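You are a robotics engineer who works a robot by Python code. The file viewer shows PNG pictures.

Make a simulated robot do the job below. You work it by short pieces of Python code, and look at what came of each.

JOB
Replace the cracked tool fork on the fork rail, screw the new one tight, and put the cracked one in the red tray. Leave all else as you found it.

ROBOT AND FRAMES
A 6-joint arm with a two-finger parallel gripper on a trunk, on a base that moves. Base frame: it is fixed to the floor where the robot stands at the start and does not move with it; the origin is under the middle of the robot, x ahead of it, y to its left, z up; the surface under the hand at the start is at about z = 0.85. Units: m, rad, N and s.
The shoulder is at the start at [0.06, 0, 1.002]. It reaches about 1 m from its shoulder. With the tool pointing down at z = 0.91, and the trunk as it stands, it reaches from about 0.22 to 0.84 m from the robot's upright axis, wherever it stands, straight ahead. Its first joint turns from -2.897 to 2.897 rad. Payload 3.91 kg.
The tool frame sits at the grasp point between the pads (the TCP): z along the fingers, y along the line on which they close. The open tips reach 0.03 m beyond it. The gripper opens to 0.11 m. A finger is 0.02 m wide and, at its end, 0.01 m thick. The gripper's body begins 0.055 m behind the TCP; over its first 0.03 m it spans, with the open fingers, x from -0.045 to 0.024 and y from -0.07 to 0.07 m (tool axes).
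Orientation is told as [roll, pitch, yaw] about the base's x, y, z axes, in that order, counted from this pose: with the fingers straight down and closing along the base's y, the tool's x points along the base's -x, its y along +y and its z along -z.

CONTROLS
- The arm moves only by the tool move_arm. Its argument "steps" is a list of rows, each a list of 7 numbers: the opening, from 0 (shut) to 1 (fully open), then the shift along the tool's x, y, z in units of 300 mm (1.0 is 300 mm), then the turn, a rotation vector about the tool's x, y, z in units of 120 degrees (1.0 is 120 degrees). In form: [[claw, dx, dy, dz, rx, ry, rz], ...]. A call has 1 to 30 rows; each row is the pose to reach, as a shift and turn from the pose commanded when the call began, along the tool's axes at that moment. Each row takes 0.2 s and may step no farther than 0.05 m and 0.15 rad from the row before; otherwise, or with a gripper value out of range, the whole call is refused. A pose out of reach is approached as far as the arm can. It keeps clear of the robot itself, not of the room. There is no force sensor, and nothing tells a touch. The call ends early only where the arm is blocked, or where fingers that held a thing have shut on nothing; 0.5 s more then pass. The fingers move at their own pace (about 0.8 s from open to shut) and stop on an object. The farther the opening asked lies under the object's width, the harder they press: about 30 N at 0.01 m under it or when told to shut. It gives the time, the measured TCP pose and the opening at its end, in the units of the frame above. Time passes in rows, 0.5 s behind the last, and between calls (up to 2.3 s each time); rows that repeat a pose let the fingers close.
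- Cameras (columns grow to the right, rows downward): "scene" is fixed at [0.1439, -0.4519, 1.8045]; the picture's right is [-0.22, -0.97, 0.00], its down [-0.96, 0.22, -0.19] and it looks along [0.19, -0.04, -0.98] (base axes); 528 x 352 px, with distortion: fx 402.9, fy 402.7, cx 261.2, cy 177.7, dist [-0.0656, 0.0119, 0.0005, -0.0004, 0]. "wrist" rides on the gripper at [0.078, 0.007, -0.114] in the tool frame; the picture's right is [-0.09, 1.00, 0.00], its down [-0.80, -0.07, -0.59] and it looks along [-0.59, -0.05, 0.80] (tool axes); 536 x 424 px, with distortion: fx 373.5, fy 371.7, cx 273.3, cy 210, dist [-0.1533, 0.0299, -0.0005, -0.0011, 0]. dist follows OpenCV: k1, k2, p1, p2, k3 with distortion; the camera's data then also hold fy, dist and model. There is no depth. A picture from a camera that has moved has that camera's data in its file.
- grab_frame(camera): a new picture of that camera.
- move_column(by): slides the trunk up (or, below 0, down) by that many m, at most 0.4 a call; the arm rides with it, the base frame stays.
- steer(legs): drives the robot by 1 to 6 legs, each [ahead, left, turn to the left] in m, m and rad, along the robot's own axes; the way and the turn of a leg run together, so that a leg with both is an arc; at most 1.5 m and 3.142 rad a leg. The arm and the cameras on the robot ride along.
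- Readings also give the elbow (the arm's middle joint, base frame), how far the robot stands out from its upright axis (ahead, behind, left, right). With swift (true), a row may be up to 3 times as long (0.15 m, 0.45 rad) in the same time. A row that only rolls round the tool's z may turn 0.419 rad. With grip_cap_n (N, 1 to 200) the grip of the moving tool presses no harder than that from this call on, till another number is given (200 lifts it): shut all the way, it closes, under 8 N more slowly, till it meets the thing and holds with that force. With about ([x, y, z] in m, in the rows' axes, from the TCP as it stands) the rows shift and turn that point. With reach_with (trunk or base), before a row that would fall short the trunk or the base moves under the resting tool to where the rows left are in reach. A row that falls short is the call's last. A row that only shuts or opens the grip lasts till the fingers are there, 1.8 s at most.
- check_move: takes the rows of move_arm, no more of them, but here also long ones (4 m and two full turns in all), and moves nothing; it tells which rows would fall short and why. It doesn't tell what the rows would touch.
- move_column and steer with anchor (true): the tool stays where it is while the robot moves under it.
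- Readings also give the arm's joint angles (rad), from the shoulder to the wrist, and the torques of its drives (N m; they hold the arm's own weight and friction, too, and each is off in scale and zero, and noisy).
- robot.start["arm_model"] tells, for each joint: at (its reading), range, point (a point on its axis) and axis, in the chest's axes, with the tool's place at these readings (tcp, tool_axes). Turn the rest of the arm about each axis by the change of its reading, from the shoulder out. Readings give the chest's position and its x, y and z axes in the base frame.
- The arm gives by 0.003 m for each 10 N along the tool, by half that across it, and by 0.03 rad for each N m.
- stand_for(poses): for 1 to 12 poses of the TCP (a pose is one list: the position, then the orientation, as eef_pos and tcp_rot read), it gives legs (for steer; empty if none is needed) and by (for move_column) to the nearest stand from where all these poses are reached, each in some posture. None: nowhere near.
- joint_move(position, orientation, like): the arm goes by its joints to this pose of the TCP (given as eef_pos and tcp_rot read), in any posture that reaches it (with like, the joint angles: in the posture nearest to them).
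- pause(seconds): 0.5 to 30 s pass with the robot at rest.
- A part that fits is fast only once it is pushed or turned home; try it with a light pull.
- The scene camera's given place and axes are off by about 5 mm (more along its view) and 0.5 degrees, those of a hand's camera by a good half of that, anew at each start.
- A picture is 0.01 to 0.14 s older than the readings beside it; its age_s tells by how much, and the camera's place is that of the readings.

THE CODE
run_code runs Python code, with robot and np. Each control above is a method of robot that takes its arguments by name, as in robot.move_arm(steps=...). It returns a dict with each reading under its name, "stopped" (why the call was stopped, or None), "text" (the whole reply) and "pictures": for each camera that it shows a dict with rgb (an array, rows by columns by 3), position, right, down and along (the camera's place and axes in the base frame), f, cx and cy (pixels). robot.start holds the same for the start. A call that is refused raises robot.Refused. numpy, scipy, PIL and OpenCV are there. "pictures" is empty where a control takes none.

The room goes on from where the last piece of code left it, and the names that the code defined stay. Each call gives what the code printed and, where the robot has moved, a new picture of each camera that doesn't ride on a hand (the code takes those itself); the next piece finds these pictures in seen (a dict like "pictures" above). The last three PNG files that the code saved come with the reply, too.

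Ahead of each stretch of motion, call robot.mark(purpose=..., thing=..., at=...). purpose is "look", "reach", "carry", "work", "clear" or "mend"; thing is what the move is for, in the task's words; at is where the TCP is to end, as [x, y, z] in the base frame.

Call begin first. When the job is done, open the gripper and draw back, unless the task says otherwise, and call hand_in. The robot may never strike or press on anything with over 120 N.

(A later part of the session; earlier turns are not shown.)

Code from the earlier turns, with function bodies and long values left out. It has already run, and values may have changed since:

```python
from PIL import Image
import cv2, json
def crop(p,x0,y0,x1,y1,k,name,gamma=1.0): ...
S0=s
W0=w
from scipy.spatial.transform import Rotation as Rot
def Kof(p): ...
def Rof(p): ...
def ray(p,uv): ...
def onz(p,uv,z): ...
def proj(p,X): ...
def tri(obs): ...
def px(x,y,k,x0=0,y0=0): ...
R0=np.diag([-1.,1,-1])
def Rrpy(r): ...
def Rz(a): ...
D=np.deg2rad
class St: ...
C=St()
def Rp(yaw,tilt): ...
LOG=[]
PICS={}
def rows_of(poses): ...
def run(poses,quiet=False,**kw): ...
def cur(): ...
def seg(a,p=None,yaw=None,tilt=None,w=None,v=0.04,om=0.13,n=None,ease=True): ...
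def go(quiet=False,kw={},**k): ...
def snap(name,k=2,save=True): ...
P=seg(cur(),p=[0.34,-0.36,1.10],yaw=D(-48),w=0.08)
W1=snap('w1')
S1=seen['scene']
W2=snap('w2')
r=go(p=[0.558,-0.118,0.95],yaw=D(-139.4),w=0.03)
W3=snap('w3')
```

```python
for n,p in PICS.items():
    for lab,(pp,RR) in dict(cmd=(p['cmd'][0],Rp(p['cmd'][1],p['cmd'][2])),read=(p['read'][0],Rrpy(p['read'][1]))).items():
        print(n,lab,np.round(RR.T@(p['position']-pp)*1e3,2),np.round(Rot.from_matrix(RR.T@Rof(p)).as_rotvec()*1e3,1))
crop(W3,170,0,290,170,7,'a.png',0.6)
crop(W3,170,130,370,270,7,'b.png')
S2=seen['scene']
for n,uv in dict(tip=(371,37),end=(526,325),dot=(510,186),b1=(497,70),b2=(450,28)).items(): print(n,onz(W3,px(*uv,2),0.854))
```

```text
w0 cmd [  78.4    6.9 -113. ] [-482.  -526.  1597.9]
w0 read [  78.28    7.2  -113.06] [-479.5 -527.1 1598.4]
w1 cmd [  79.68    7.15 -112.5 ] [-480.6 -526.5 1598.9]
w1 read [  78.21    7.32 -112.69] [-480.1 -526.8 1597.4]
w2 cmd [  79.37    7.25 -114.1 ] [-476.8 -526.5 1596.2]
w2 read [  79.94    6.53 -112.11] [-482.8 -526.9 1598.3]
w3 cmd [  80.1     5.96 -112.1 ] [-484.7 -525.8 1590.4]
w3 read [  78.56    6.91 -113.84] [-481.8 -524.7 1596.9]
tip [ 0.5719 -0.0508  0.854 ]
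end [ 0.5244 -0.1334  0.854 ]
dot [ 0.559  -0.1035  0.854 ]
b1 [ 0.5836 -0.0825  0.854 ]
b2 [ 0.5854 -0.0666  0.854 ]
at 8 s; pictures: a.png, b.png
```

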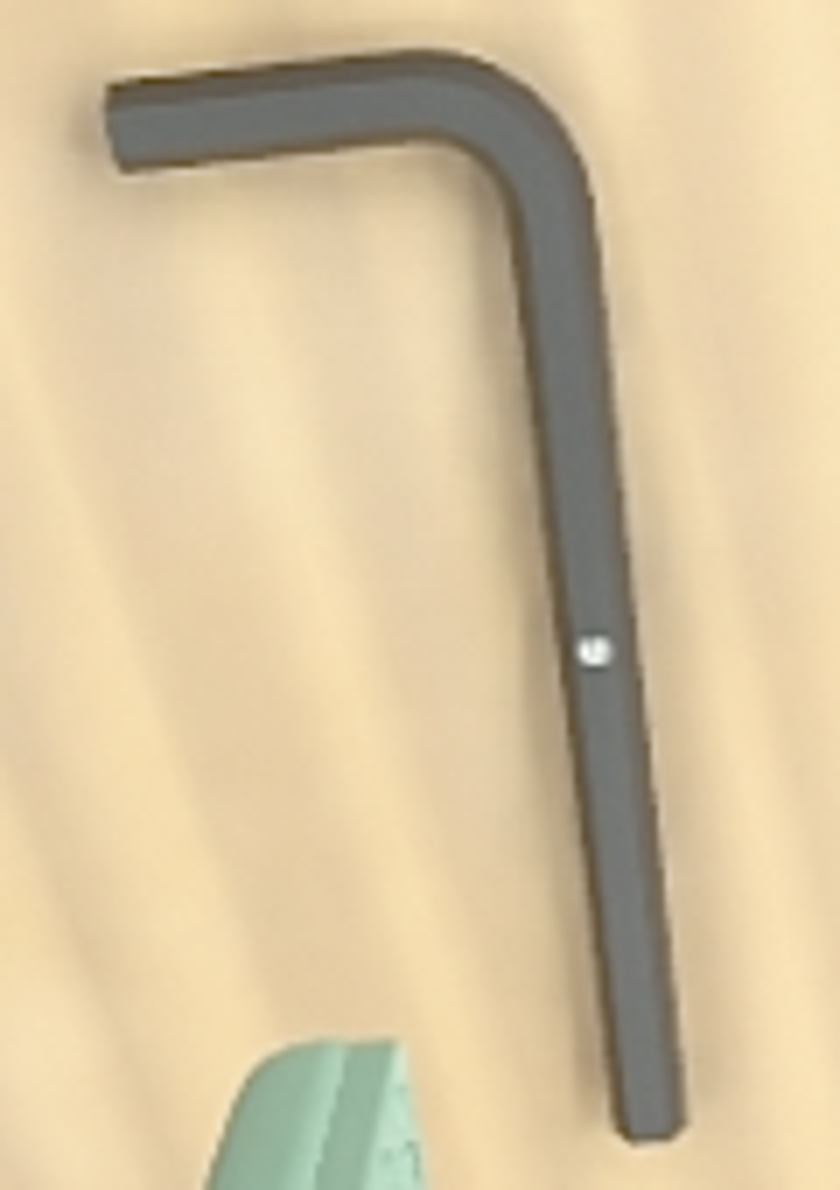

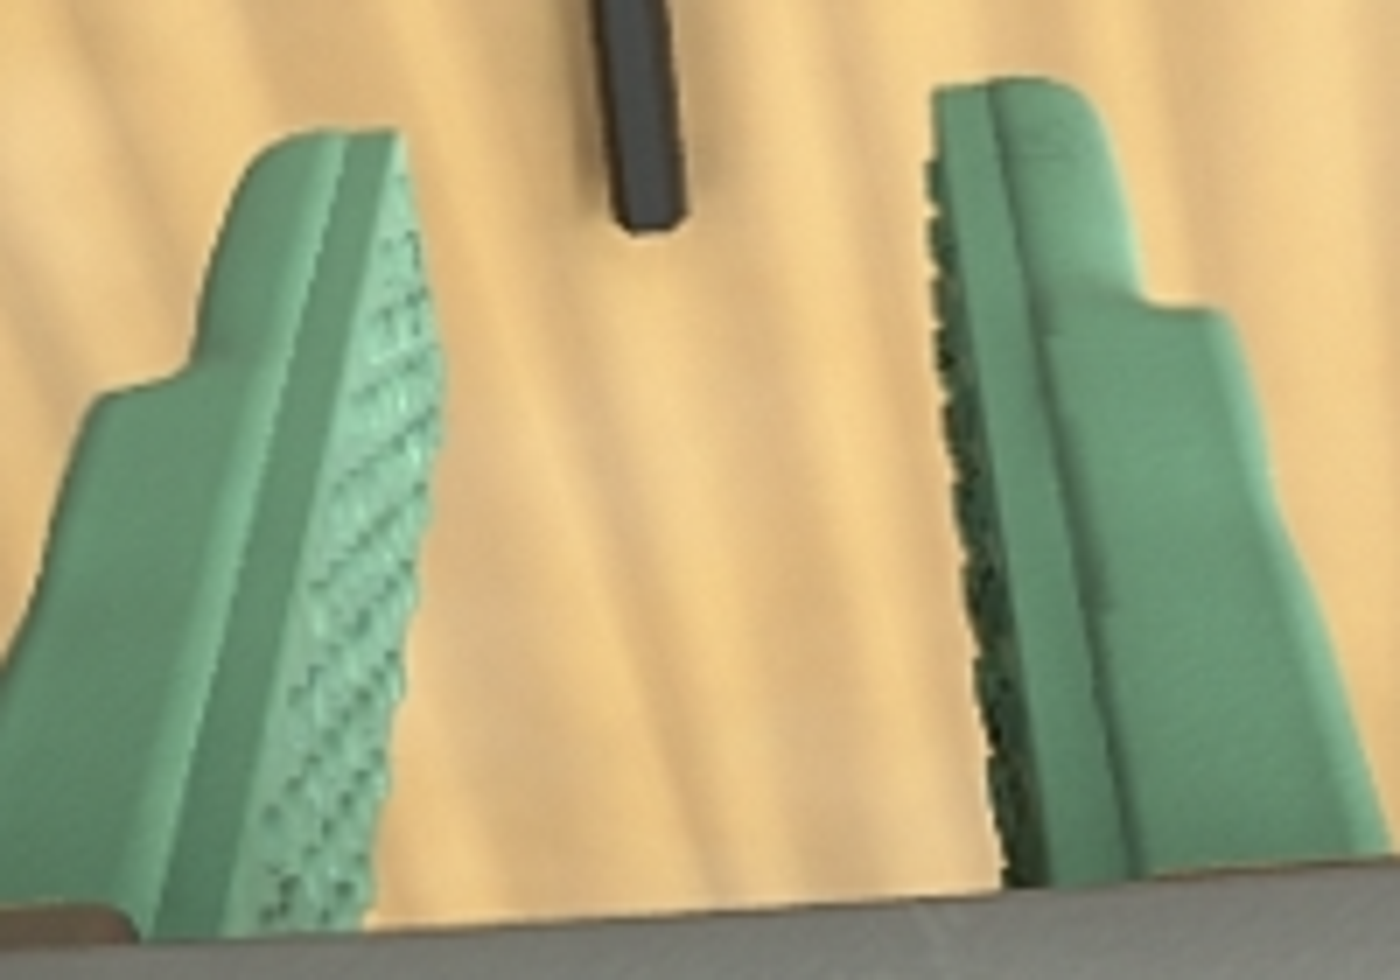

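```python
Rc0=Rot.from_rotvec(np.array([-481,-526.4,1597.7])*1e-3).as_matrix(); tc0=np.array([0.0784,0.007,-0.1135])
def camT(Rc,tc,p=np.zeros(3),R=np.eye(3),base=W0):
    q={k:base[k] for k in ('f','fy','cx','cy','dist','rgb')}
    M=R@Rc; q['right'],q['down'],q['along']=M[:,0],M[:,1],M[:,2]; q['position']=p+R@tc; return q
T0=camT(Rc0,tc0)
def tiles(items,name,h=14,k=12,cols=4,gamma=1.0):
    out=[]
    for p,uv,marks in items:
        x0=int(round(uv[0]))-h;y0=int(round(uv[1]))-h
        a=cv2.copyMakeBorder(p['rgb'],60,60,60,60,cv2.BORDER_CONSTANT)[y0+60:y0+60+2*h+1,x0+60:x0+60+2*h+1]
        a=(255*(a/255.)**gamma).astype(np.uint8)
        a=cv2.resize(a,None,fx=k,fy=k,interpolation=cv2.INTER_CUBIC)
        for m in marks:
            cv2.circle(a,(int(round((m[0]-x0+.5)*k-.5)),int(round((m[1]-y0+.5)*k-.5))),3,(255,0,0),-1)
        cv2.putText(a,'%d,%d'%(x0,y0),(3,14),0,0.5,(0,0,255),1)
        out.append(a)
    while len(out)%cols: out.append(np.zeros_like(out[0]))
    Image.fromarray(np.vstack([np.hstack(out[i:i+cols]) for i in range(0,len(out),cols)])).save(name)
it=[]
for p in (W0,W1,W2,W3):
    wd=p['cmd'][3]
    for x,sy in ((.01,-1),(-.01,-1),(.01,1),(-.01,1)):
        uv=proj(T0,[x,sy*wd/2,0.03])[0]; it.append((p,uv,[uv])); print(wd,x,sy,uv)
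tiles(it,'a.png',h=14,k=10)
```

```text
0.11 0.01 -1 [145.4992 150.4569]
0.11 -0.01 -1 [157.3831 188.527 ]
0.11 0.01 1 [401.1701 129.9993]
0.11 -0.01 1 [396.7809 170.5823]
0.08 0.01 -1 [178.6298 147.2283]
0.08 -0.01 -1 [188.5918 185.9752]
0.08 0.01 1 [366.1649 132.1922]
0.08 -0.01 1 [364.0037 172.8164]
0.06 0.01 -1 [201.2934 145.1206]
0.06 -0.01 -1 [209.8746 184.272 ]
0.06 0.01 1 [342.5414 133.784 ]
0.06 -0.01 1 [341.921  174.3624]
0.03 0.01 -1 [235.9845 142.0501]
0.03 -0.01 -1 [242.3725 181.7283]
0.03 0.01 1 [306.8992 136.3528]
0.03 -0.01 1 [308.6329 176.7538]
at 8 s; pictures: a.png
```

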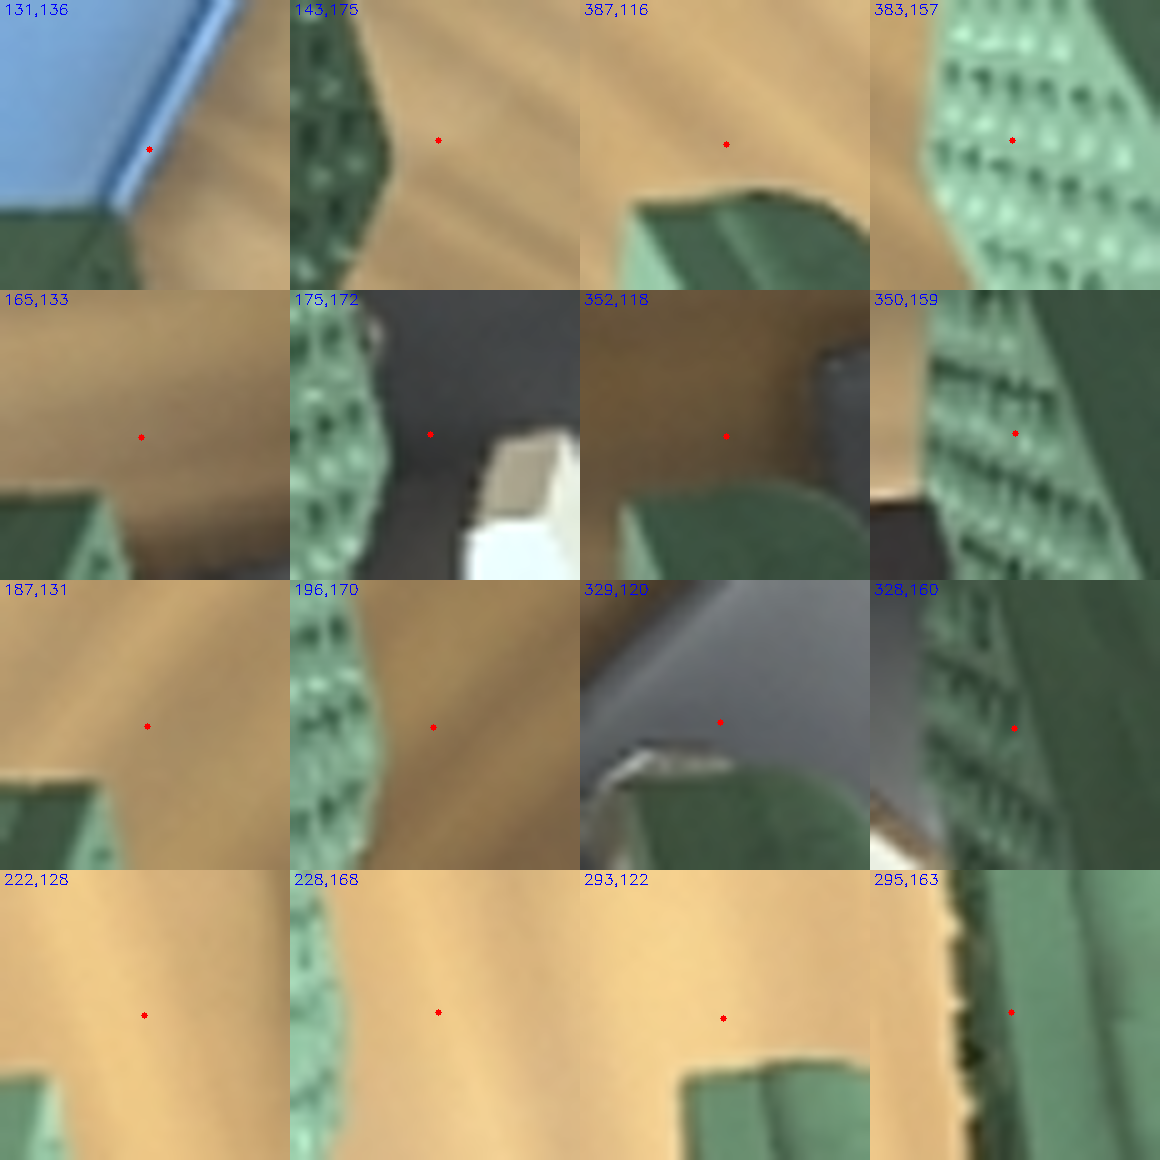

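```python
from scipy.optimize import least_squares
FO=[(0.1101,1,-1,(142.7,156.3)),(0.1101,1,1,(391.7,135.9)),(0.1101,-1,-1,(152.8,191.0)),(0.1101,-1,1,(387.5,173.7)),
(0.0787,1,-1,(174.9,152.8)),(0.0787,1,1,(355.6,138.4)),(0.0787,-1,-1,(184.6,188.5)),(0.0787,-1,1,(354.6,176)),
(0.0586,1,-1,(196.8,150.8)),(0.0586,1,1,(333,140)),(0.0316,1,-1,(227.1,147.9)),(0.0316,1,1,(302.6,142.2))]
def fr(x):
    T=camT(Rot.from_rotvec(x[3:6]).as_matrix()@Rc0,tc0+x[:3])
    return np.concatenate([(proj(T,[sx*x[6],sy*w/2,0.03])[0]-uv)/0.5 for w,sx,sy,uv in FO]+[x[:3]/0.003,x[3:6]/0.005])
o=least_squares(fr,[0,0,0,0,0,0,0.01],x_scale=1e-3);print(o.x*1e3,np.round(o.fun,1))
Rc=Rot.from_rotvec(o.x[3:6]).as_matrix()@Rc0;tc=tc0+o.x[:3]
def cal(p,mode='cmd'):
    if mode=='cmd': return camT(Rc,tc,p['cmd'][0],Rp(p['cmd'][1],p['cmd'][2]),p)
    R1=Rof(p)@Rc0.T;p1=p['position']-R1@tc0
    R2=Rrpy(p['read'][1]);p2=p['read'][0]
    return camT(Rc,tc,(p1+p2)/2,Rot.from_matrix([R1,R2]).mean().as_matrix(),p)
for mode in ('cmd','read'):
    a,b,c,d=[cal(p,mode) for p in (W0,W1,W2,W3)]
    print(mode)
    print(tri([(a,px(540,143,2)),(b,px(180,176,2)),(c,px(148,532,2))]))
    print(tri([(a,px(697,256,2)),(b,px(404,118,2)),(c,px(234,409,2))]))
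    print('fork',tri([(a,px(206,211,2)),(b,px(92,448,2))]))
    print('foot',tri([(b,px(878,229,2)),(c,px(709,214,2))]))
    print('rail',tri([(b,px(941,374,2)),(c,px(806,381,2))]))
    print('rail',tri([(b,px(934,456,2)),(c,px(884,454,2))]))
    print('bolt',tri([(b,px(819,268,2)),(d,px(1043,566,2))]))
    for n,uv in dict(tip=(371,37),end=(526,325),dot=(510,186),b1=(497,70),b2=(450,28)).items(): print(n,onz(d,px(*uv,2),0.854))
```

```text
[ 2.8525  2.998  -1.7972 -1.3118  0.2986 -1.4635  9.478 ] [-2.4 -0.6  0.3  0.3 -0.1  0.3  1.4 -0.2  0.9 -0.   0.5 -0.1  0.4  0.1 -0.5 -0.2  1.6 -0.1 -0.9 -0.1  2.   0.4 -3.   0.1  1.   1.  -0.6 -0.3  0.1
 -0.3]
cmd
(array([ 0.2137, -0.4906,  0.858 ]), [array([-0.1, -0.2]), array([ 0.5, -0.9]), array([0.3, 0.8])])
(array([ 0.2912, -0.4016,  0.8573]), [array([-0.2,  0.3]), array([-0.3, -1.4]), array([0.7, 0.6])])
fork (array([ 0.2305, -0.6909,  0.8646]), [array([-0.1,  0.2]), array([-0.1, -0.2])])
foot (array([ 0.5165, -0.3013,  0.8548]), [array([-0. , -0.1]), array([0. , 0.1])])
rail (array([ 0.5355, -0.3241,  0.949 ]), [array([-0. , -0.2]), array([0.2, 0.2])])
rail (array([ 0.5708, -0.3542,  0.9513]), [array([-0. , -0.1]), array([0.1, 0.1])])
bolt (array([ 0.5435, -0.3545,  0.8535]), [array([ 8.3, 28.5]), array([-40.9,  -4.2])])
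tip [ 0.5753 -0.0523  0.854 ]
end [ 0.5268 -0.1358  0.854 ]
dot [ 0.562  -0.1057  0.854 ]
b1 [ 0.587  -0.0846  0.854 ]
b2 [ 0.589  -0.0684  0.854 ]
read
(array([ 0.2133, -0.4896,  0.8588]), [array([ 0.4, -0.6]), array([0.3, 0.2]), array([0.3, 0.4])])
(array([ 0.2906, -0.4007,  0.8581]), [array([ 0.3, -0. ]), array([-0.4, -0.5]), array([0.7, 0.4])])
fork (array([ 0.2299, -0.6894,  0.8649]), [array([ 0.2, -0.4]), array([0.1, 0.4])])
foot (array([ 0.5162, -0.3006,  0.8537]), [array([0. , 0.2]), array([-0.1, -0.2])])
rail (array([ 0.5355, -0.3236,  0.9481]), [array([0.1, 0.3]), array([-0.3, -0.4])])
rail (array([ 0.571 , -0.3538,  0.9503]), [array([0.1, 0.4]), array([-0.3, -0.4])])
bolt (array([ 0.5447, -0.3541,  0.8514]), [array([ 8.6, 29. ]), array([-41.9,  -4.4])])
tip [ 0.5757 -0.0512  0.854 ]
end [ 0.5279 -0.1345  0.854 ]
dot [ 0.5628 -0.1044  0.854 ]
b1 [ 0.5875 -0.0832  0.854 ]
b2 [ 0.5894 -0.0672  0.854 ]
at 8 s; pictures: none, as the robot has not moved
```

```python
a,b,c,d=[cal(p) for p in (W0,W1,W2,W3)]
zf=0.8645
h=[onz(a,px(*uv,8,20,40),zf) for uv in [(692,413),(666,527),(639,634)]]
v=(h[2]-h[0]);print(np.linalg.norm(v),h[1]);v/=np.linalg.norm(v);u=np.array([v[1],-v[0],0]);print(np.rad2deg(np.arctan2(u[1],u[0])))
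for uv in [(853,411),(768,745),(153,497),(163,462),(272,462),(345,512),(408,532),(517,517),(533,420),(447,323),(375,292),(297,283),(200,192),(211,157)]:
    X=onz(a,px(*uv,8,20,40),zf)-h[1];print(np.round([X@u*1e3,X@v*1e3],1))
zf=0.961
h=[onz(b,px(*uv,8,230,150),zf) for uv in [(411,805),(738,753)]]
v=(h[1]-h[0]);m=(h[0]+h[1])/2;print(np.linalg.norm(v),m);v/=np.linalg.norm(v);u=-np.array([v[1],-v[0],0]);print(np.rad2deg(np.arctan2(u[1],u[0])))
for uv in [(173,281),(233,271),(333,383),(352,550),(470,648),(612,625),(681,493),(618,335),(665,188),(724,180)]:
    X=onz(b,px(*uv,8,230,150),zf)-m;print(np.round([X@u*1e3,X@v*1e3],1))
print('head',onz(b,px(578,825,8,230,150),0.969))
print('R head',onz(a,px(444,879,7,180,130),0.969))
crop(W2,250,160,370,270,8,'a.png');crop(W1,370,100,490,250,7,'b.png')
```

```text
0.03795591676665125 [ 0.2305 -0.6907  0.8645]
-121.04836833497181
[-22.  -29.1]
[-22.7  28.8]
[77.1 27.9]
[76.3 21.5]
[59.7 14.5]
[47.5 18. ]
[37.5 17.2]
[21.9  7.8]
[22.5 -8.3]
[ 37.7 -17.8]
[ 48.9 -18.1]
[ 60.4 -14.8]
[ 76.6 -22.6]
[ 75.8 -28.4]
0.03799703499497228 [ 0.4521 -0.4611  0.961 ]
138.9785284499443
[ 75.4 -28.4]
[ 75.3 -22.2]
[ 59.8 -15.3]
[ 37.9 -17.9]
[21.8 -8. ]
[21.7  7.8]
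[38.1 17.9]
[59.5 14.5]
[75.9 21.8]
[75.6 27.6]
head [ 0.4519 -0.4609  0.969 ]
R head [ 0.3864 -0.5364  0.969 ]
at 8 s; pictures: a.png, b.png
```

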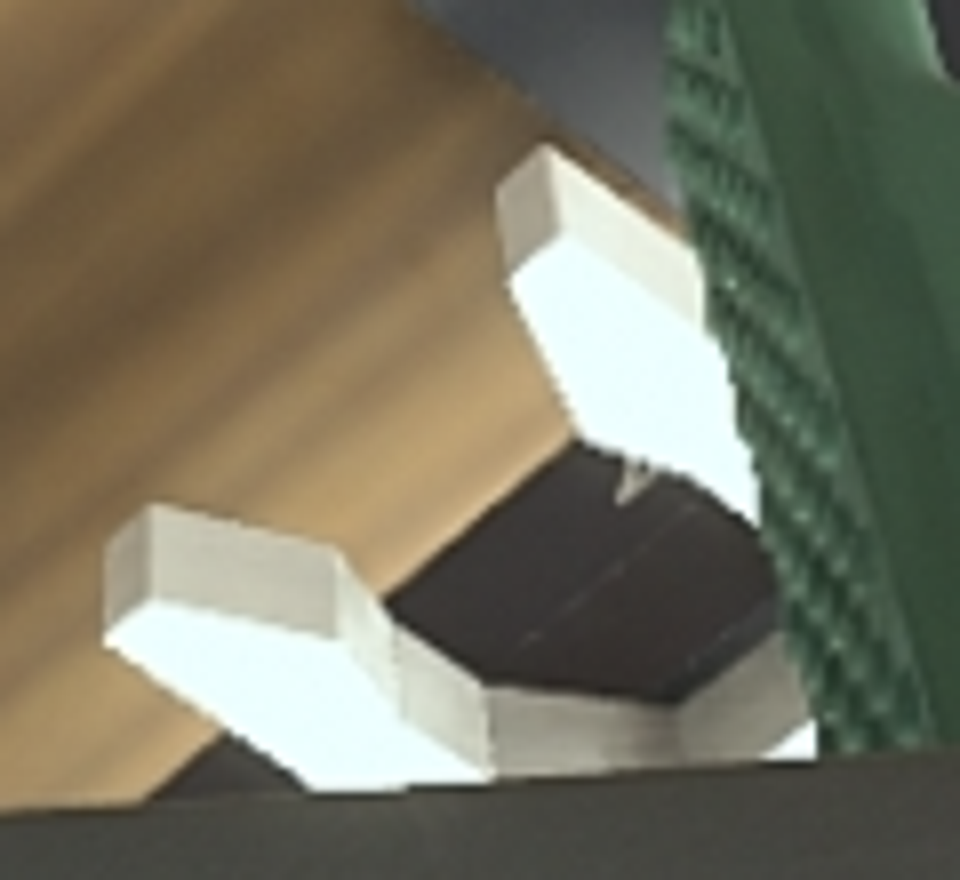

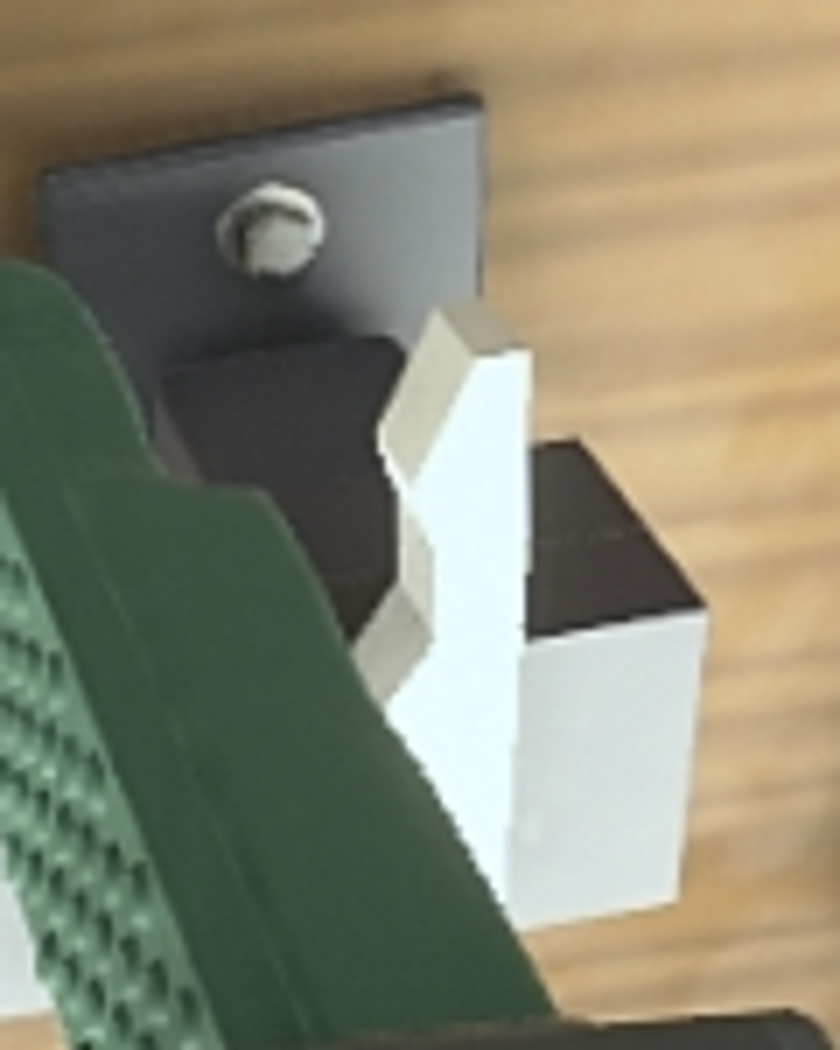

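```python
r=go(p=[0.5625,-0.1052,0.893],yaw=D(-139.6),w=0.024,v=0.025)
W4=snap('w4')
crop(W4,170,20,370,200,6,'a.png',0.7)
```

```text
t 9.1 stopped None pos [0.5614, -0.1042, 0.8933] yaw -139.6 err mm [-1.1  1.   0.3] mrad [-1.  9.  0.] w 0.0253
   q [0.077, 0.731, 0.0, 1.485, -0.002, 0.929, 2.361] tau [0.08, -20.48, 0.43, -6.16, -0.65, 0.24, -0.03]
at 9 s; pictures: scene, w4.png, a.png
```

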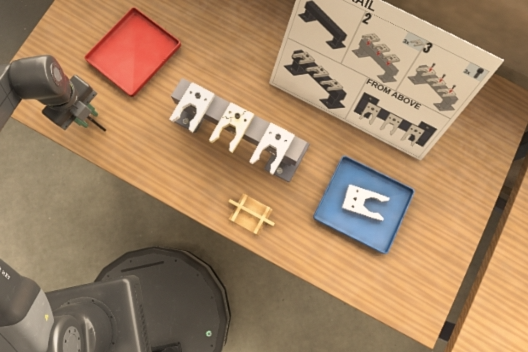

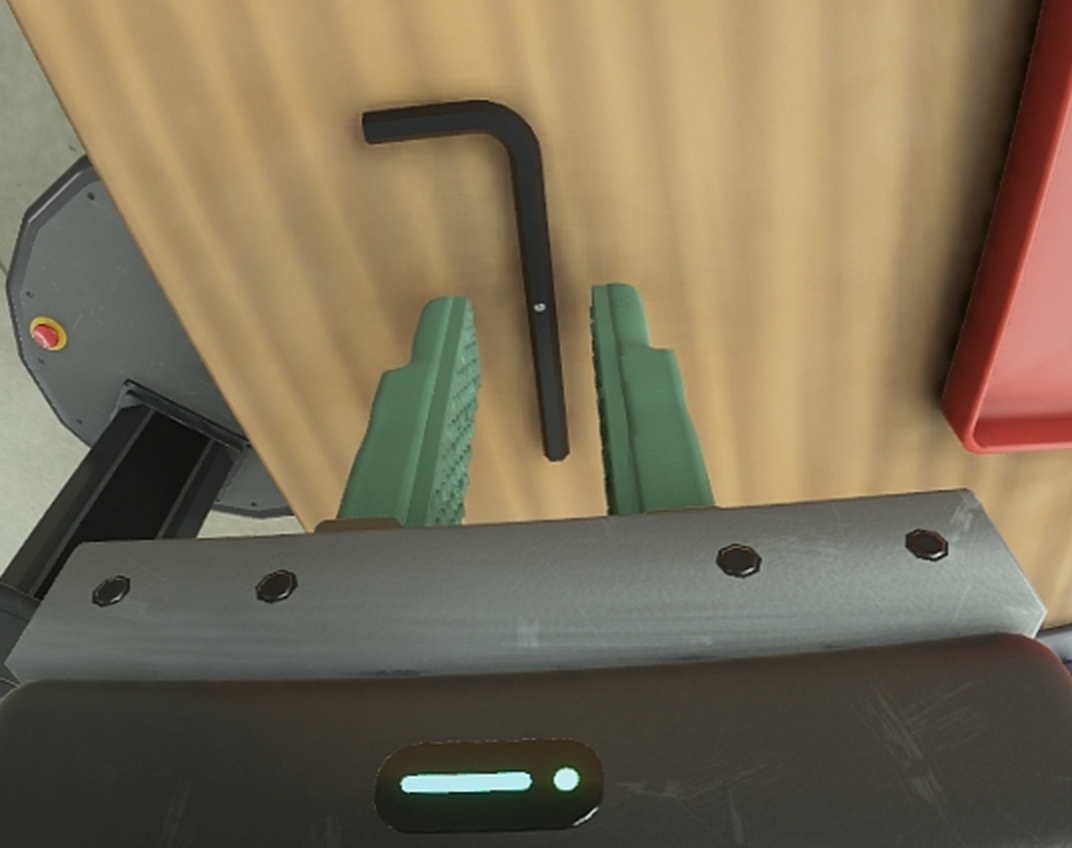

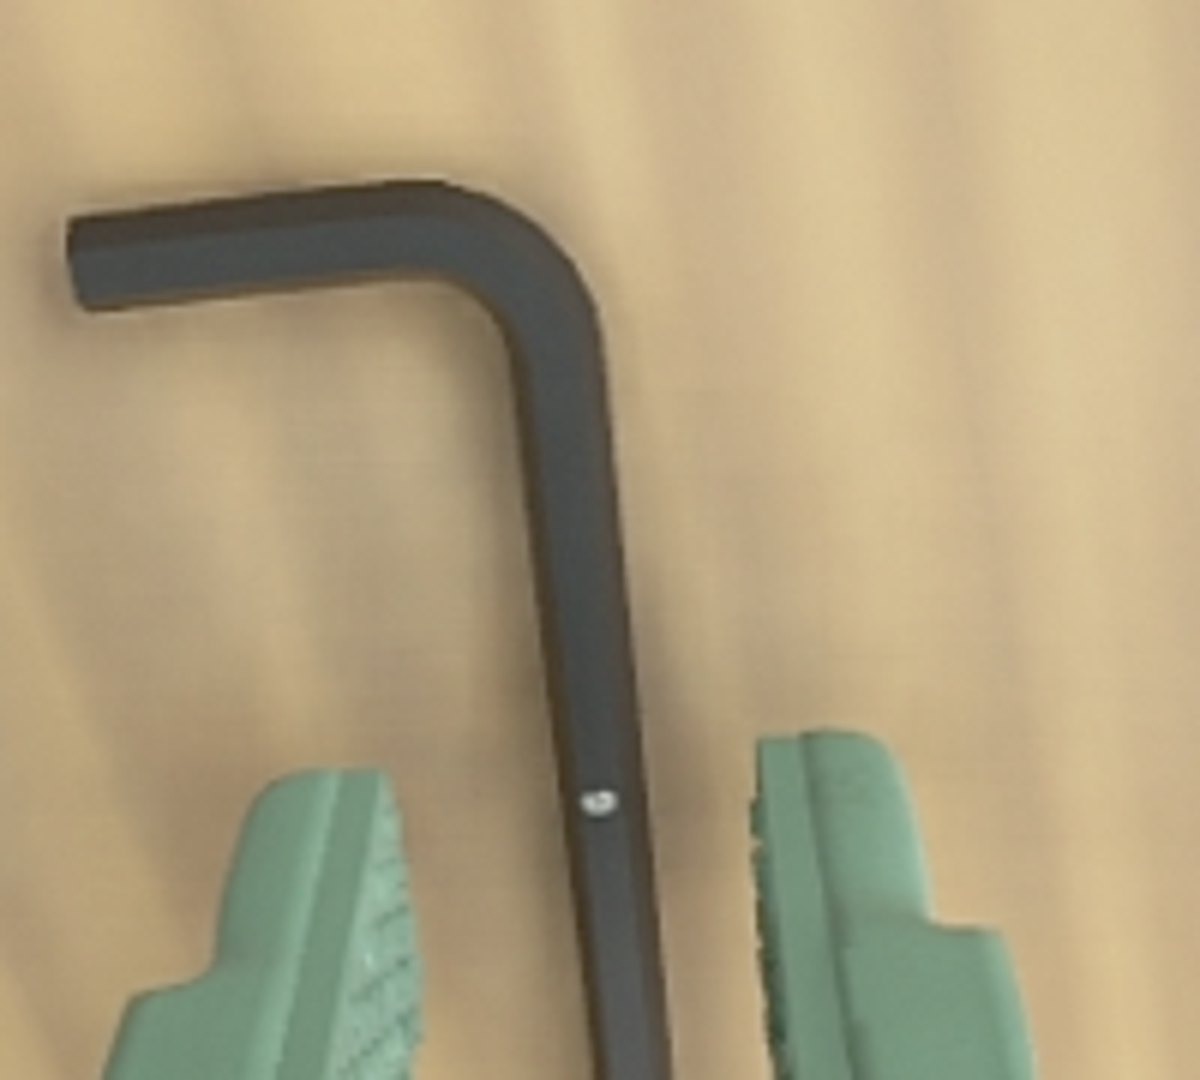

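```python
for mode in ('cmd','read'):
    d,e=cal(W3,mode),cal(W4,mode)
    X,res=tri([(d,px(595,651,7,170,0)),(e,px(599,801,6,170,20))]);print(mode,X,res)
    X2,res=tri([(d,px(650,1141,7,170,0)),(e,px(557,461,2))]);print(mode,X2,res)
    print('rel z',e['position'][2]-X[2]+tc[2])
T=camT(Rc,tc)
for z in (0.036,0.037,0.038):
    print(z,onz(T,px(599,801,6,170,20),z),onz(T,px(557,461,2),z),onz(T,px(75,278,6,170,20),z))
```

```text
cmd [ 0.5609 -0.1069  0.8484] [array([ 1.1, -0.3]), array([-1.4,  0.3])]
cmd [ 0.5254 -0.1374  0.8503] [array([ 1.4, -0.3]), array([-1.7,  0.4])]
rel z 0.044614992776920145
read [ 0.5626 -0.1043  0.8535] [array([-0.1,  0. ]), array([ 0.1, -0. ])]
read [ 0.5278 -0.1344  0.8545] [array([ 0., -0.]), array([-0.1,  0. ])]
rel z 0.038256450777691006
0.036 [0.0023 0.0014 0.036 ] [-0.0434  0.0018  0.036 ] [ 0.0451 -0.0297  0.036 ]
0.037 [0.0018 0.0014 0.037 ] [-0.0443  0.0018  0.037 ] [ 0.0449 -0.03    0.037 ]
0.038 [0.0012 0.0013 0.038 ] [-0.0451  0.0017  0.038 ] [ 0.0447 -0.0303  0.038 ]
at 9 s; pictures: none, as the robot has not moved
```

```python
P=seg(cur(),p=[0.5634,-0.1062,0.8795],w=0.02,n=3)
P+=[P[-1]]
P+=[(P[-1][0],P[-1][1],P[-1][2],0.0)]
r=run(P,grip_cap_n=14)
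KEYHOME=cur()
W5=snap('w5')
T=camT(Rc,tc)
```

```text
t 11.1 stopped None pos [0.5617, -0.1047, 0.8812] yaw -139.6 err mm [-1.7  1.5  1.7] mrad [-3.  2. -2.] w 0.0062
   q [0.079, 0.756, 0.0, 1.491, -0.002, 0.897, 2.36] tau [-0.7, -20.27, -0.12, -5.74, -0.57, 0.24, -0.03]
at 11 s; pictures: scene, w5.png
```

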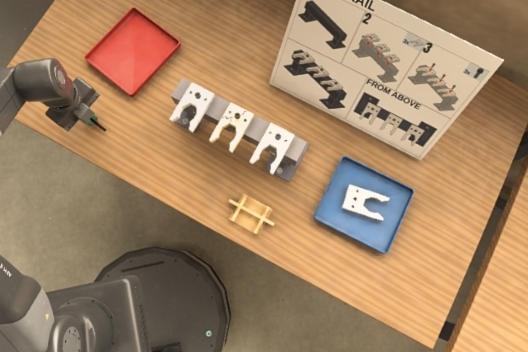

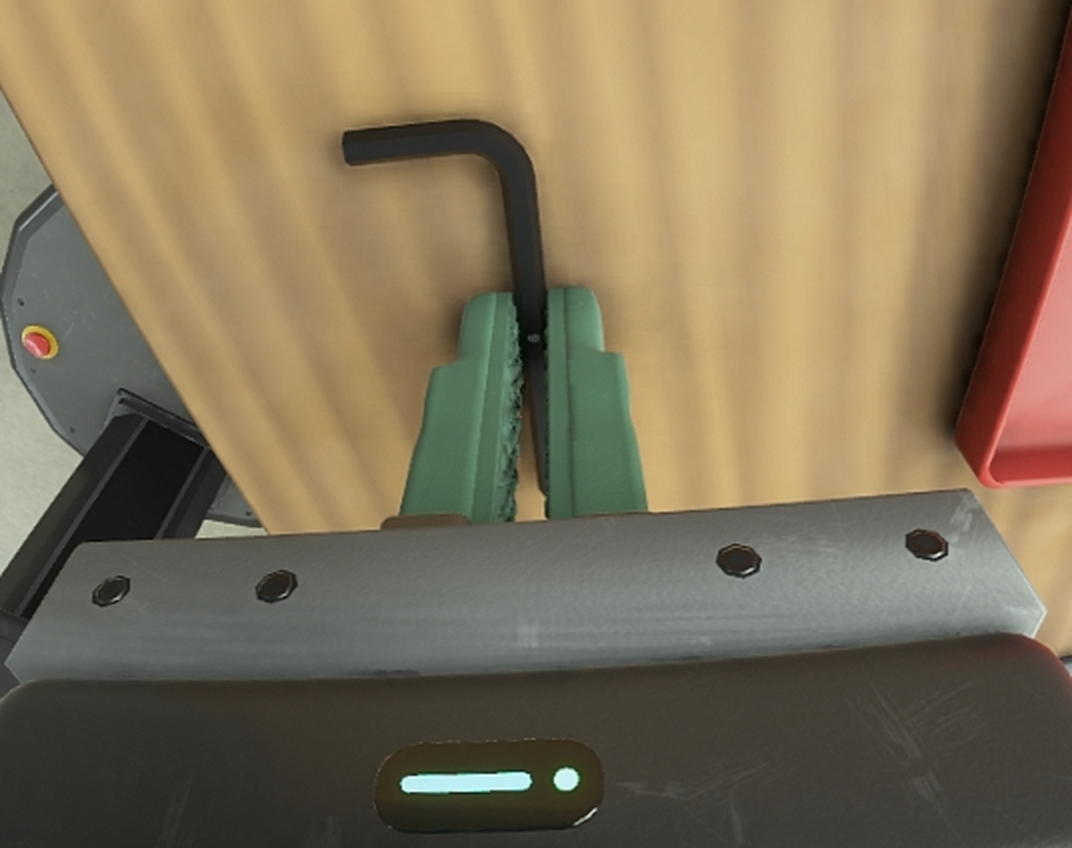

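```python
d,e,f=cal(W3,'read'),cal(W4,'read'),cal(W5,'read')
X,res=tri([(d,px(595,651,7,170,0)),(e,px(599,801,6,170,20)),(f,px(533.5,339,2))]);print(X,res,f['position'][2]+tc[2])
for z in (0.024,0.025,0.026,0.027):
    print(z,onz(T,px(533.5,339,2),z),onz(T,px(344,151,2),z))
crop(W5,160,50,330,200,7,'a.png',0.6)
```

```text
[ 0.5642 -0.1034  0.8585] [array([-0.2, -0.2]), array([0.4, 1.6]), array([-0.2, -1.4])] 0.8803320838185436
0.024 [0.0009 0.0001 0.024 ] [ 0.045  -0.0312  0.024 ]
0.025 [0.0003 0.0001 0.025 ] [ 0.0447 -0.0315  0.025 ]
0.026 [-0.0003  0.      0.026 ] [ 0.0445 -0.0318  0.026 ]
0.027 [-0.0009 -0.0001  0.027 ] [ 0.0442 -0.0321  0.027 ]
at 11 s; pictures: a.png
```

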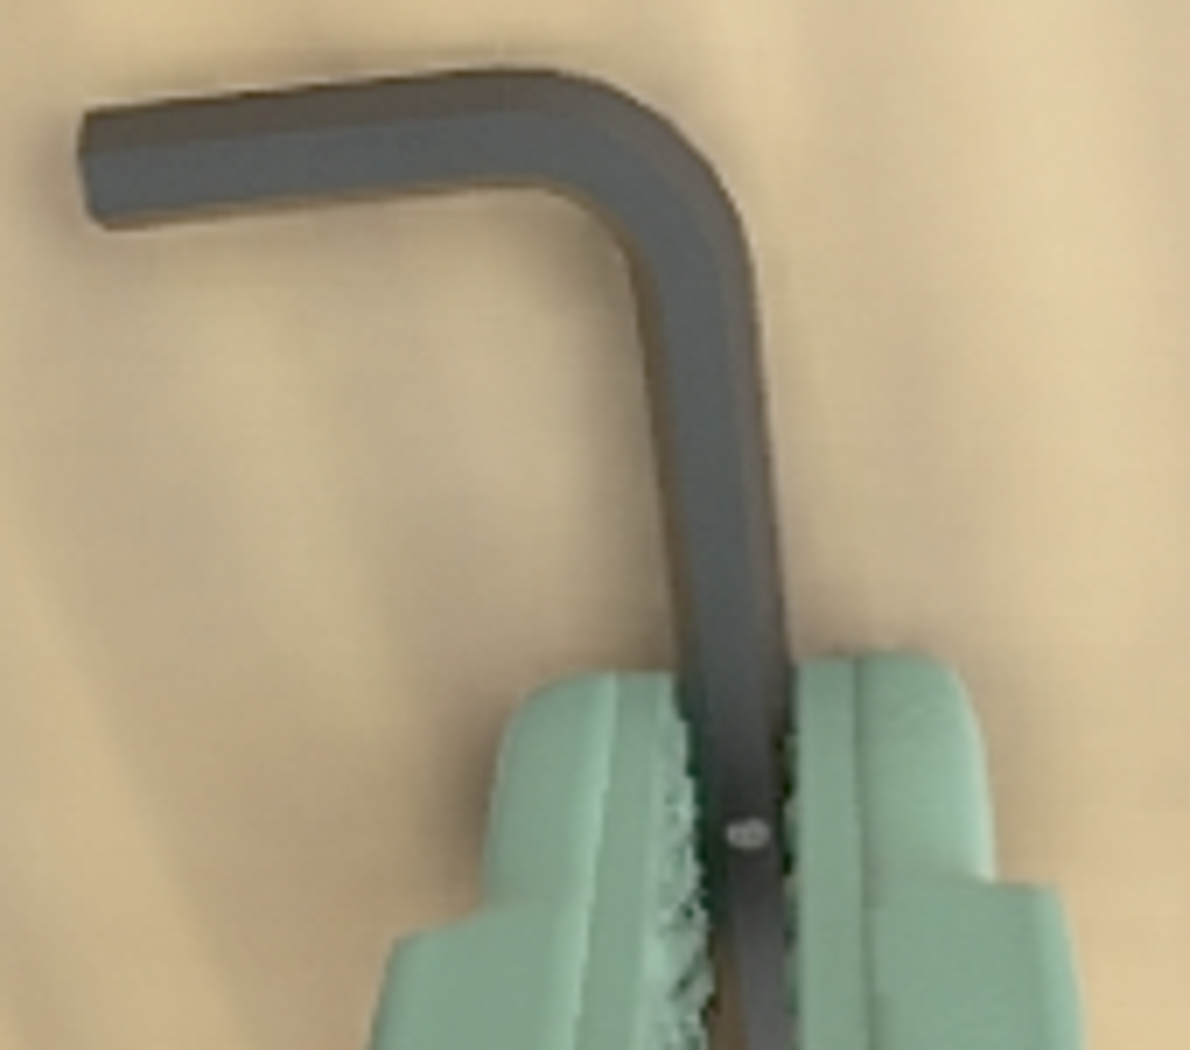

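```python
U=np.array([np.cos(D(139)),np.sin(D(139)),0]);V=np.array([np.cos(D(49)),np.sin(D(49)),0]);Z=np.array([0,0,1.])
M=np.array([0.452,-0.4605,0.0]);L=M+0.1*V
tg=L+0.046*U+Z*0.992
robot.mark(purpose='carry',thing='hex key',at=list(tg))
r=go(p=C.p+[-0.002,-0.008,0.045],v=0.02)
W6=snap('w6')
```

```text
t 12.4 stopped None pos [0.561, -0.1133, 0.9247] yaw -139.6 err mm [-0.4  0.9  0.2] mrad [-3.  2. -2.] w 0.0062
   q [0.094, 0.682, 0.0, 1.459, -0.002, 1.0, 2.344] tau [-0.42, -21.15, -0.14, -6.65, -0.83, 0.26, 0.05]
at 12 s; pictures: scene, w6.png
```

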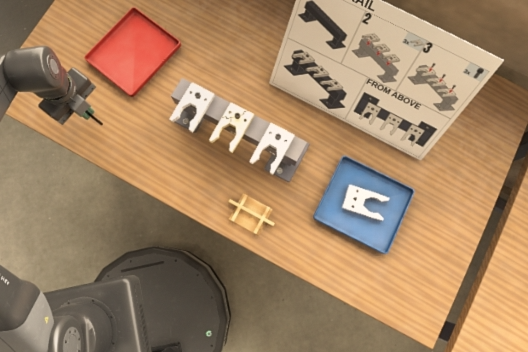

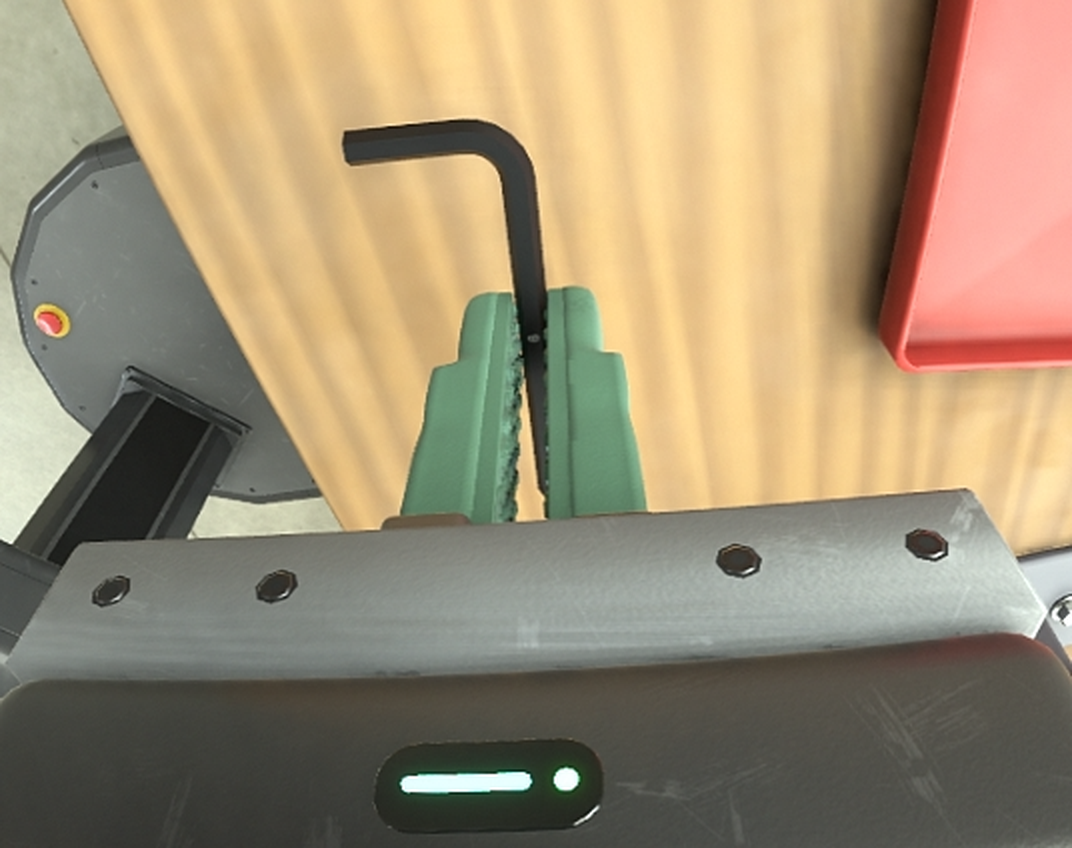

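```python
def curve(a,vias,p,yaw=None,tilt=None,w=None,v=0.04,om=0.13,ys=(0,1),ws=(0,1),n=None):
    # Bezier path by control points; turn and opening are spread over parts of the way
    pts=np.array([a[0]]+[np.array(x,float) for x in vias]+[np.array(p,float)])
    from scipy.special import comb
    t=np.linspace(0,1,400)[:,None];m=len(pts)-1
    B=sum(comb(m,i)*t**i*(1-t)**(m-i)*pts[i] for i in range(m+1))
    sl=np.r_[0,np.cumsum(np.linalg.norm(np.diff(B,axis=0),axis=1))];Ln=sl[-1];fr_=sl/Ln
    yaw=a[1] if yaw is None else yaw;tilt=a[2] if tilt is None else np.array(tilt,float);w=a[3] if w is None else w
    fy=np.clip((fr_-ys[0])/(ys[1]-ys[0]),0,1);fw=np.clip((fr_-ws[0])/(ws[1]-ws[0]),0,1)
    ang=abs(yaw-a[1])+np.linalg.norm(tilt-a[2])
    cost=np.r_[0,np.cumsum(np.maximum(np.diff(sl)/v,np.diff(fy)*ang/om))]
    if n is None: n=int(np.ceil(cost[-1]+1.1))
    wt=np.ones(n)
    if n>=3: wt[0]=0.5;wt[-1]=0.4
    out=[]
    for s_ in np.cumsum(wt)/wt.sum()*cost[-1]:
        I=lambda y:np.interp(s_,cost,y)
        out.append((np.array([I(B[:,k]) for k in range(3)]),a[1]+(yaw-a[1])*I(fy),a[2]+(tilt-a[2])*I(fy),a[3]+(w-a[3])*I(fw)))
    return out
P=curve(cur(),[[0.545,-0.16,1.03],[0.50,-0.31,1.04]],L+0.046*U+Z*1.008,yaw=D(-131))
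r=run(P)
W7=snap('w7')
```

```text
t 15.2 stopped None pos [0.4823, -0.3547, 1.0084] yaw -131.0 err mm [-0.6  0.2  0.4] mrad [ 0. -1. -4.] w 0.0062
   q [0.579, 0.649, 0.0, 1.239, 0.002, 1.253, 1.709] tau [-0.4, -21.86, 0.88, -7.7, -0.93, 0.17, 0.02]
at 15 s; pictures: scene, w7.png
```

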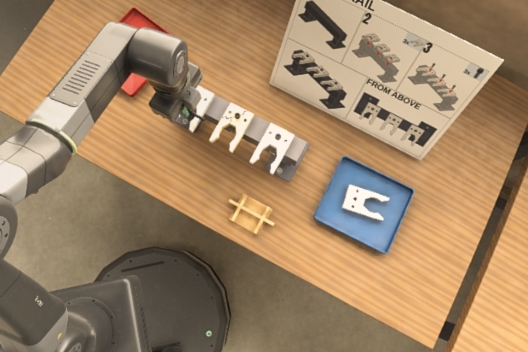

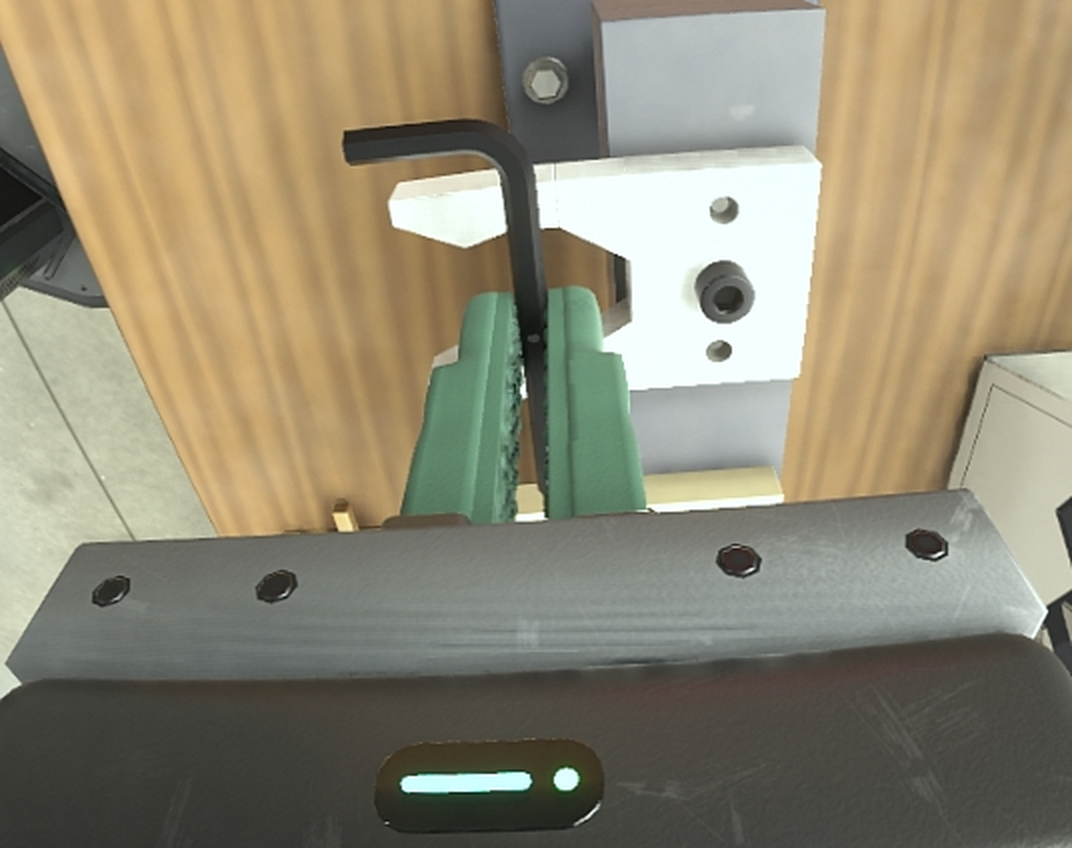

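```python
crop(W7,180,60,420,210,6,'a.png',1.5)
crop(W7,335,90,395,190,12,'b.png',0.8)
g=cal(W7,'read')
for n,uv in dict(h1=(724,209.5),h2=(719,351),c1=(820,163),c2=(801,377),t1=(389,200),t2=(391,226),k=(464,247)).items():
    X=onz(g,px(*uv,2),0.961)-L;print(n,np.round([X@U*1e3,X@V*1e3],1))
```

```text
h1 [ 1.7 17.8]
h2 [  1.5 -20.2]
c1 [-19.8  27.5]
c2 [-20.9 -30.1]
t1 [77.3 26.8]
t2 [78.1 20.5]
k [62.1 13.6]
at 15 s; pictures: a.png, b.png
```

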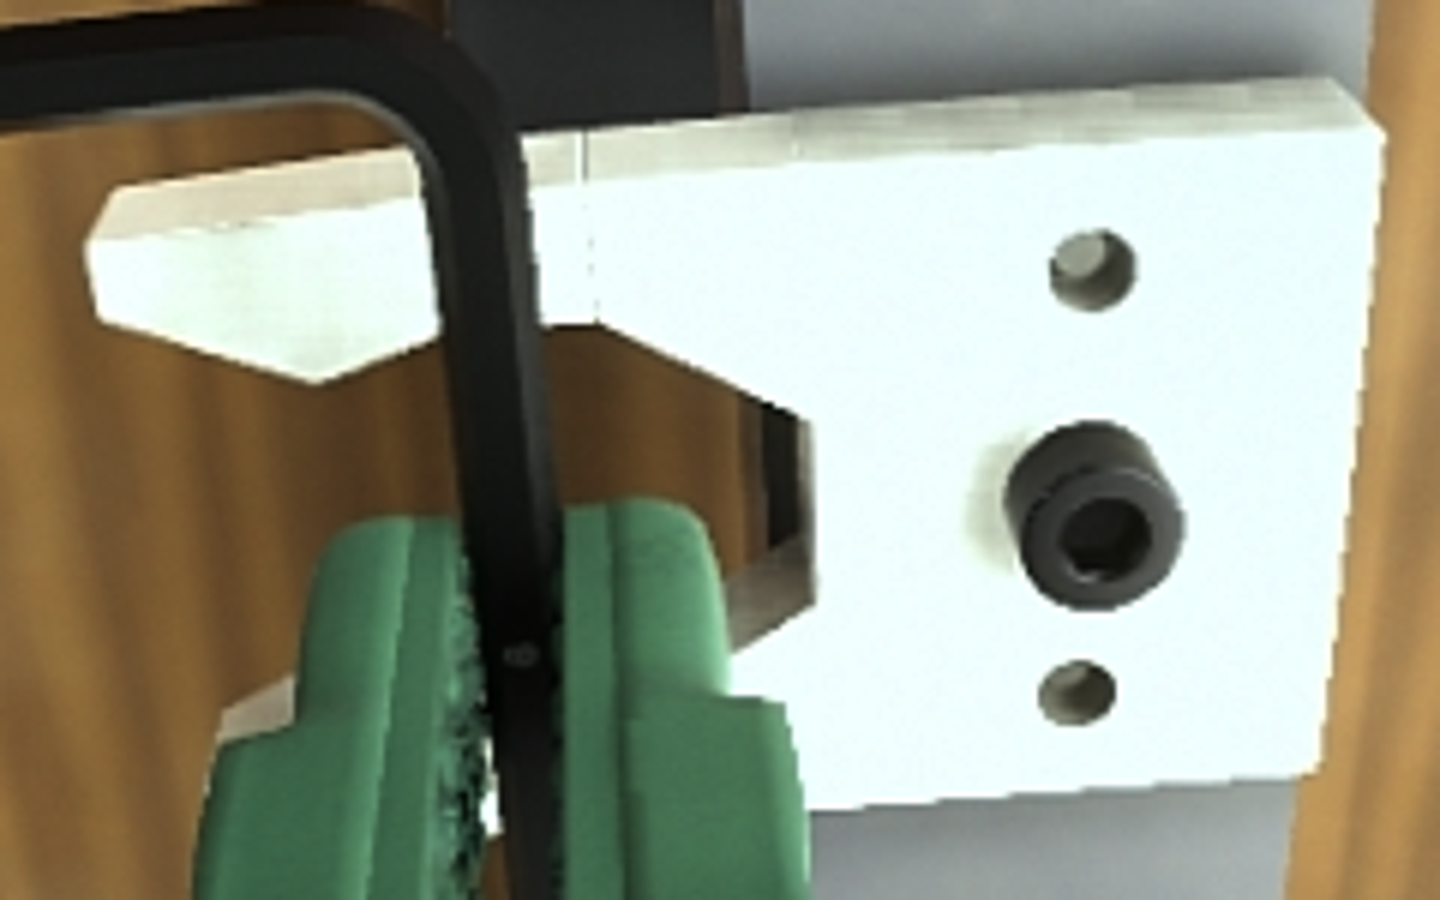

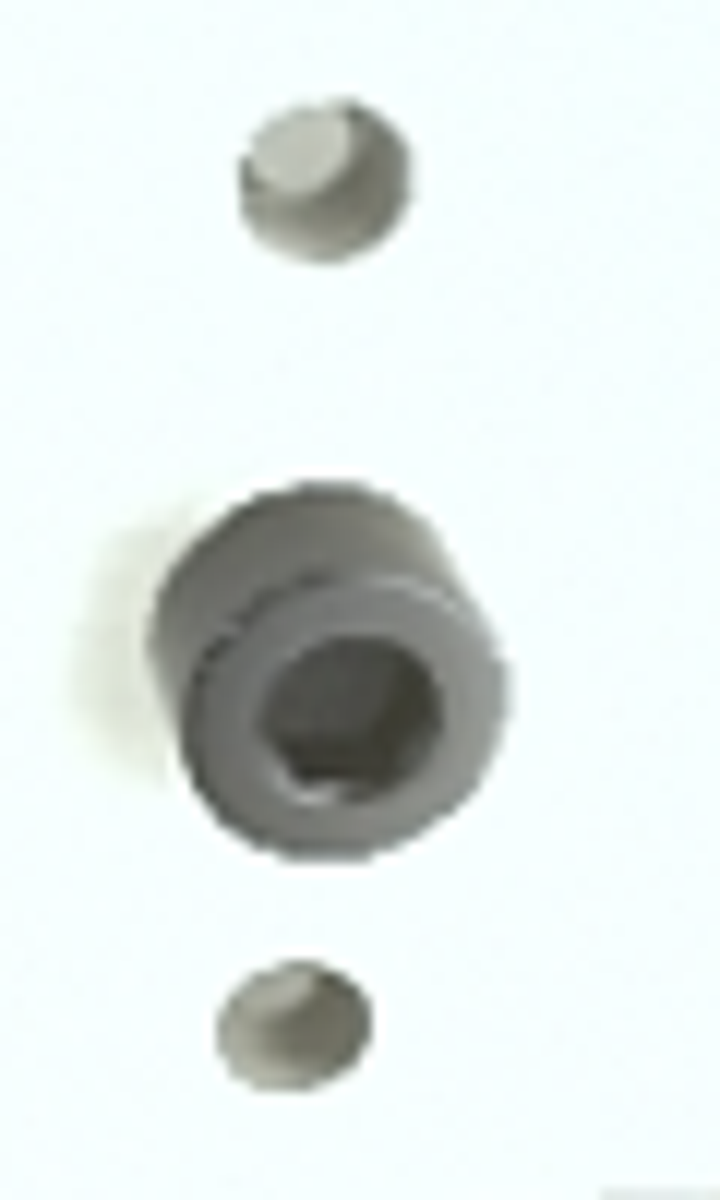

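```python
L=L+0.0016*U-0.0012*V
P=seg(cur(),p=L+0.045*U-0.0003*V+Z*0.991,n=4)
P+=[P[-1],(P[-1][0],P[-1][1],P[-1][2],0.017)]
r=run(P)
W8=snap('w8')
```

```text
t 16.9 stopped None pos [0.4817, -0.3549, 0.991] yaw -131.0 err mm [0.2 0.7 0. ] mrad [ 0. -1. -4.] w 0.0169
   q [0.581, 0.667, 0.0, 1.265, 0.002, 1.21, 1.709] tau [-0.56, -21.82, 0.34, -8.09, -0.89, 0.21, -0.03]
at 17 s; pictures: scene, w8.png
```

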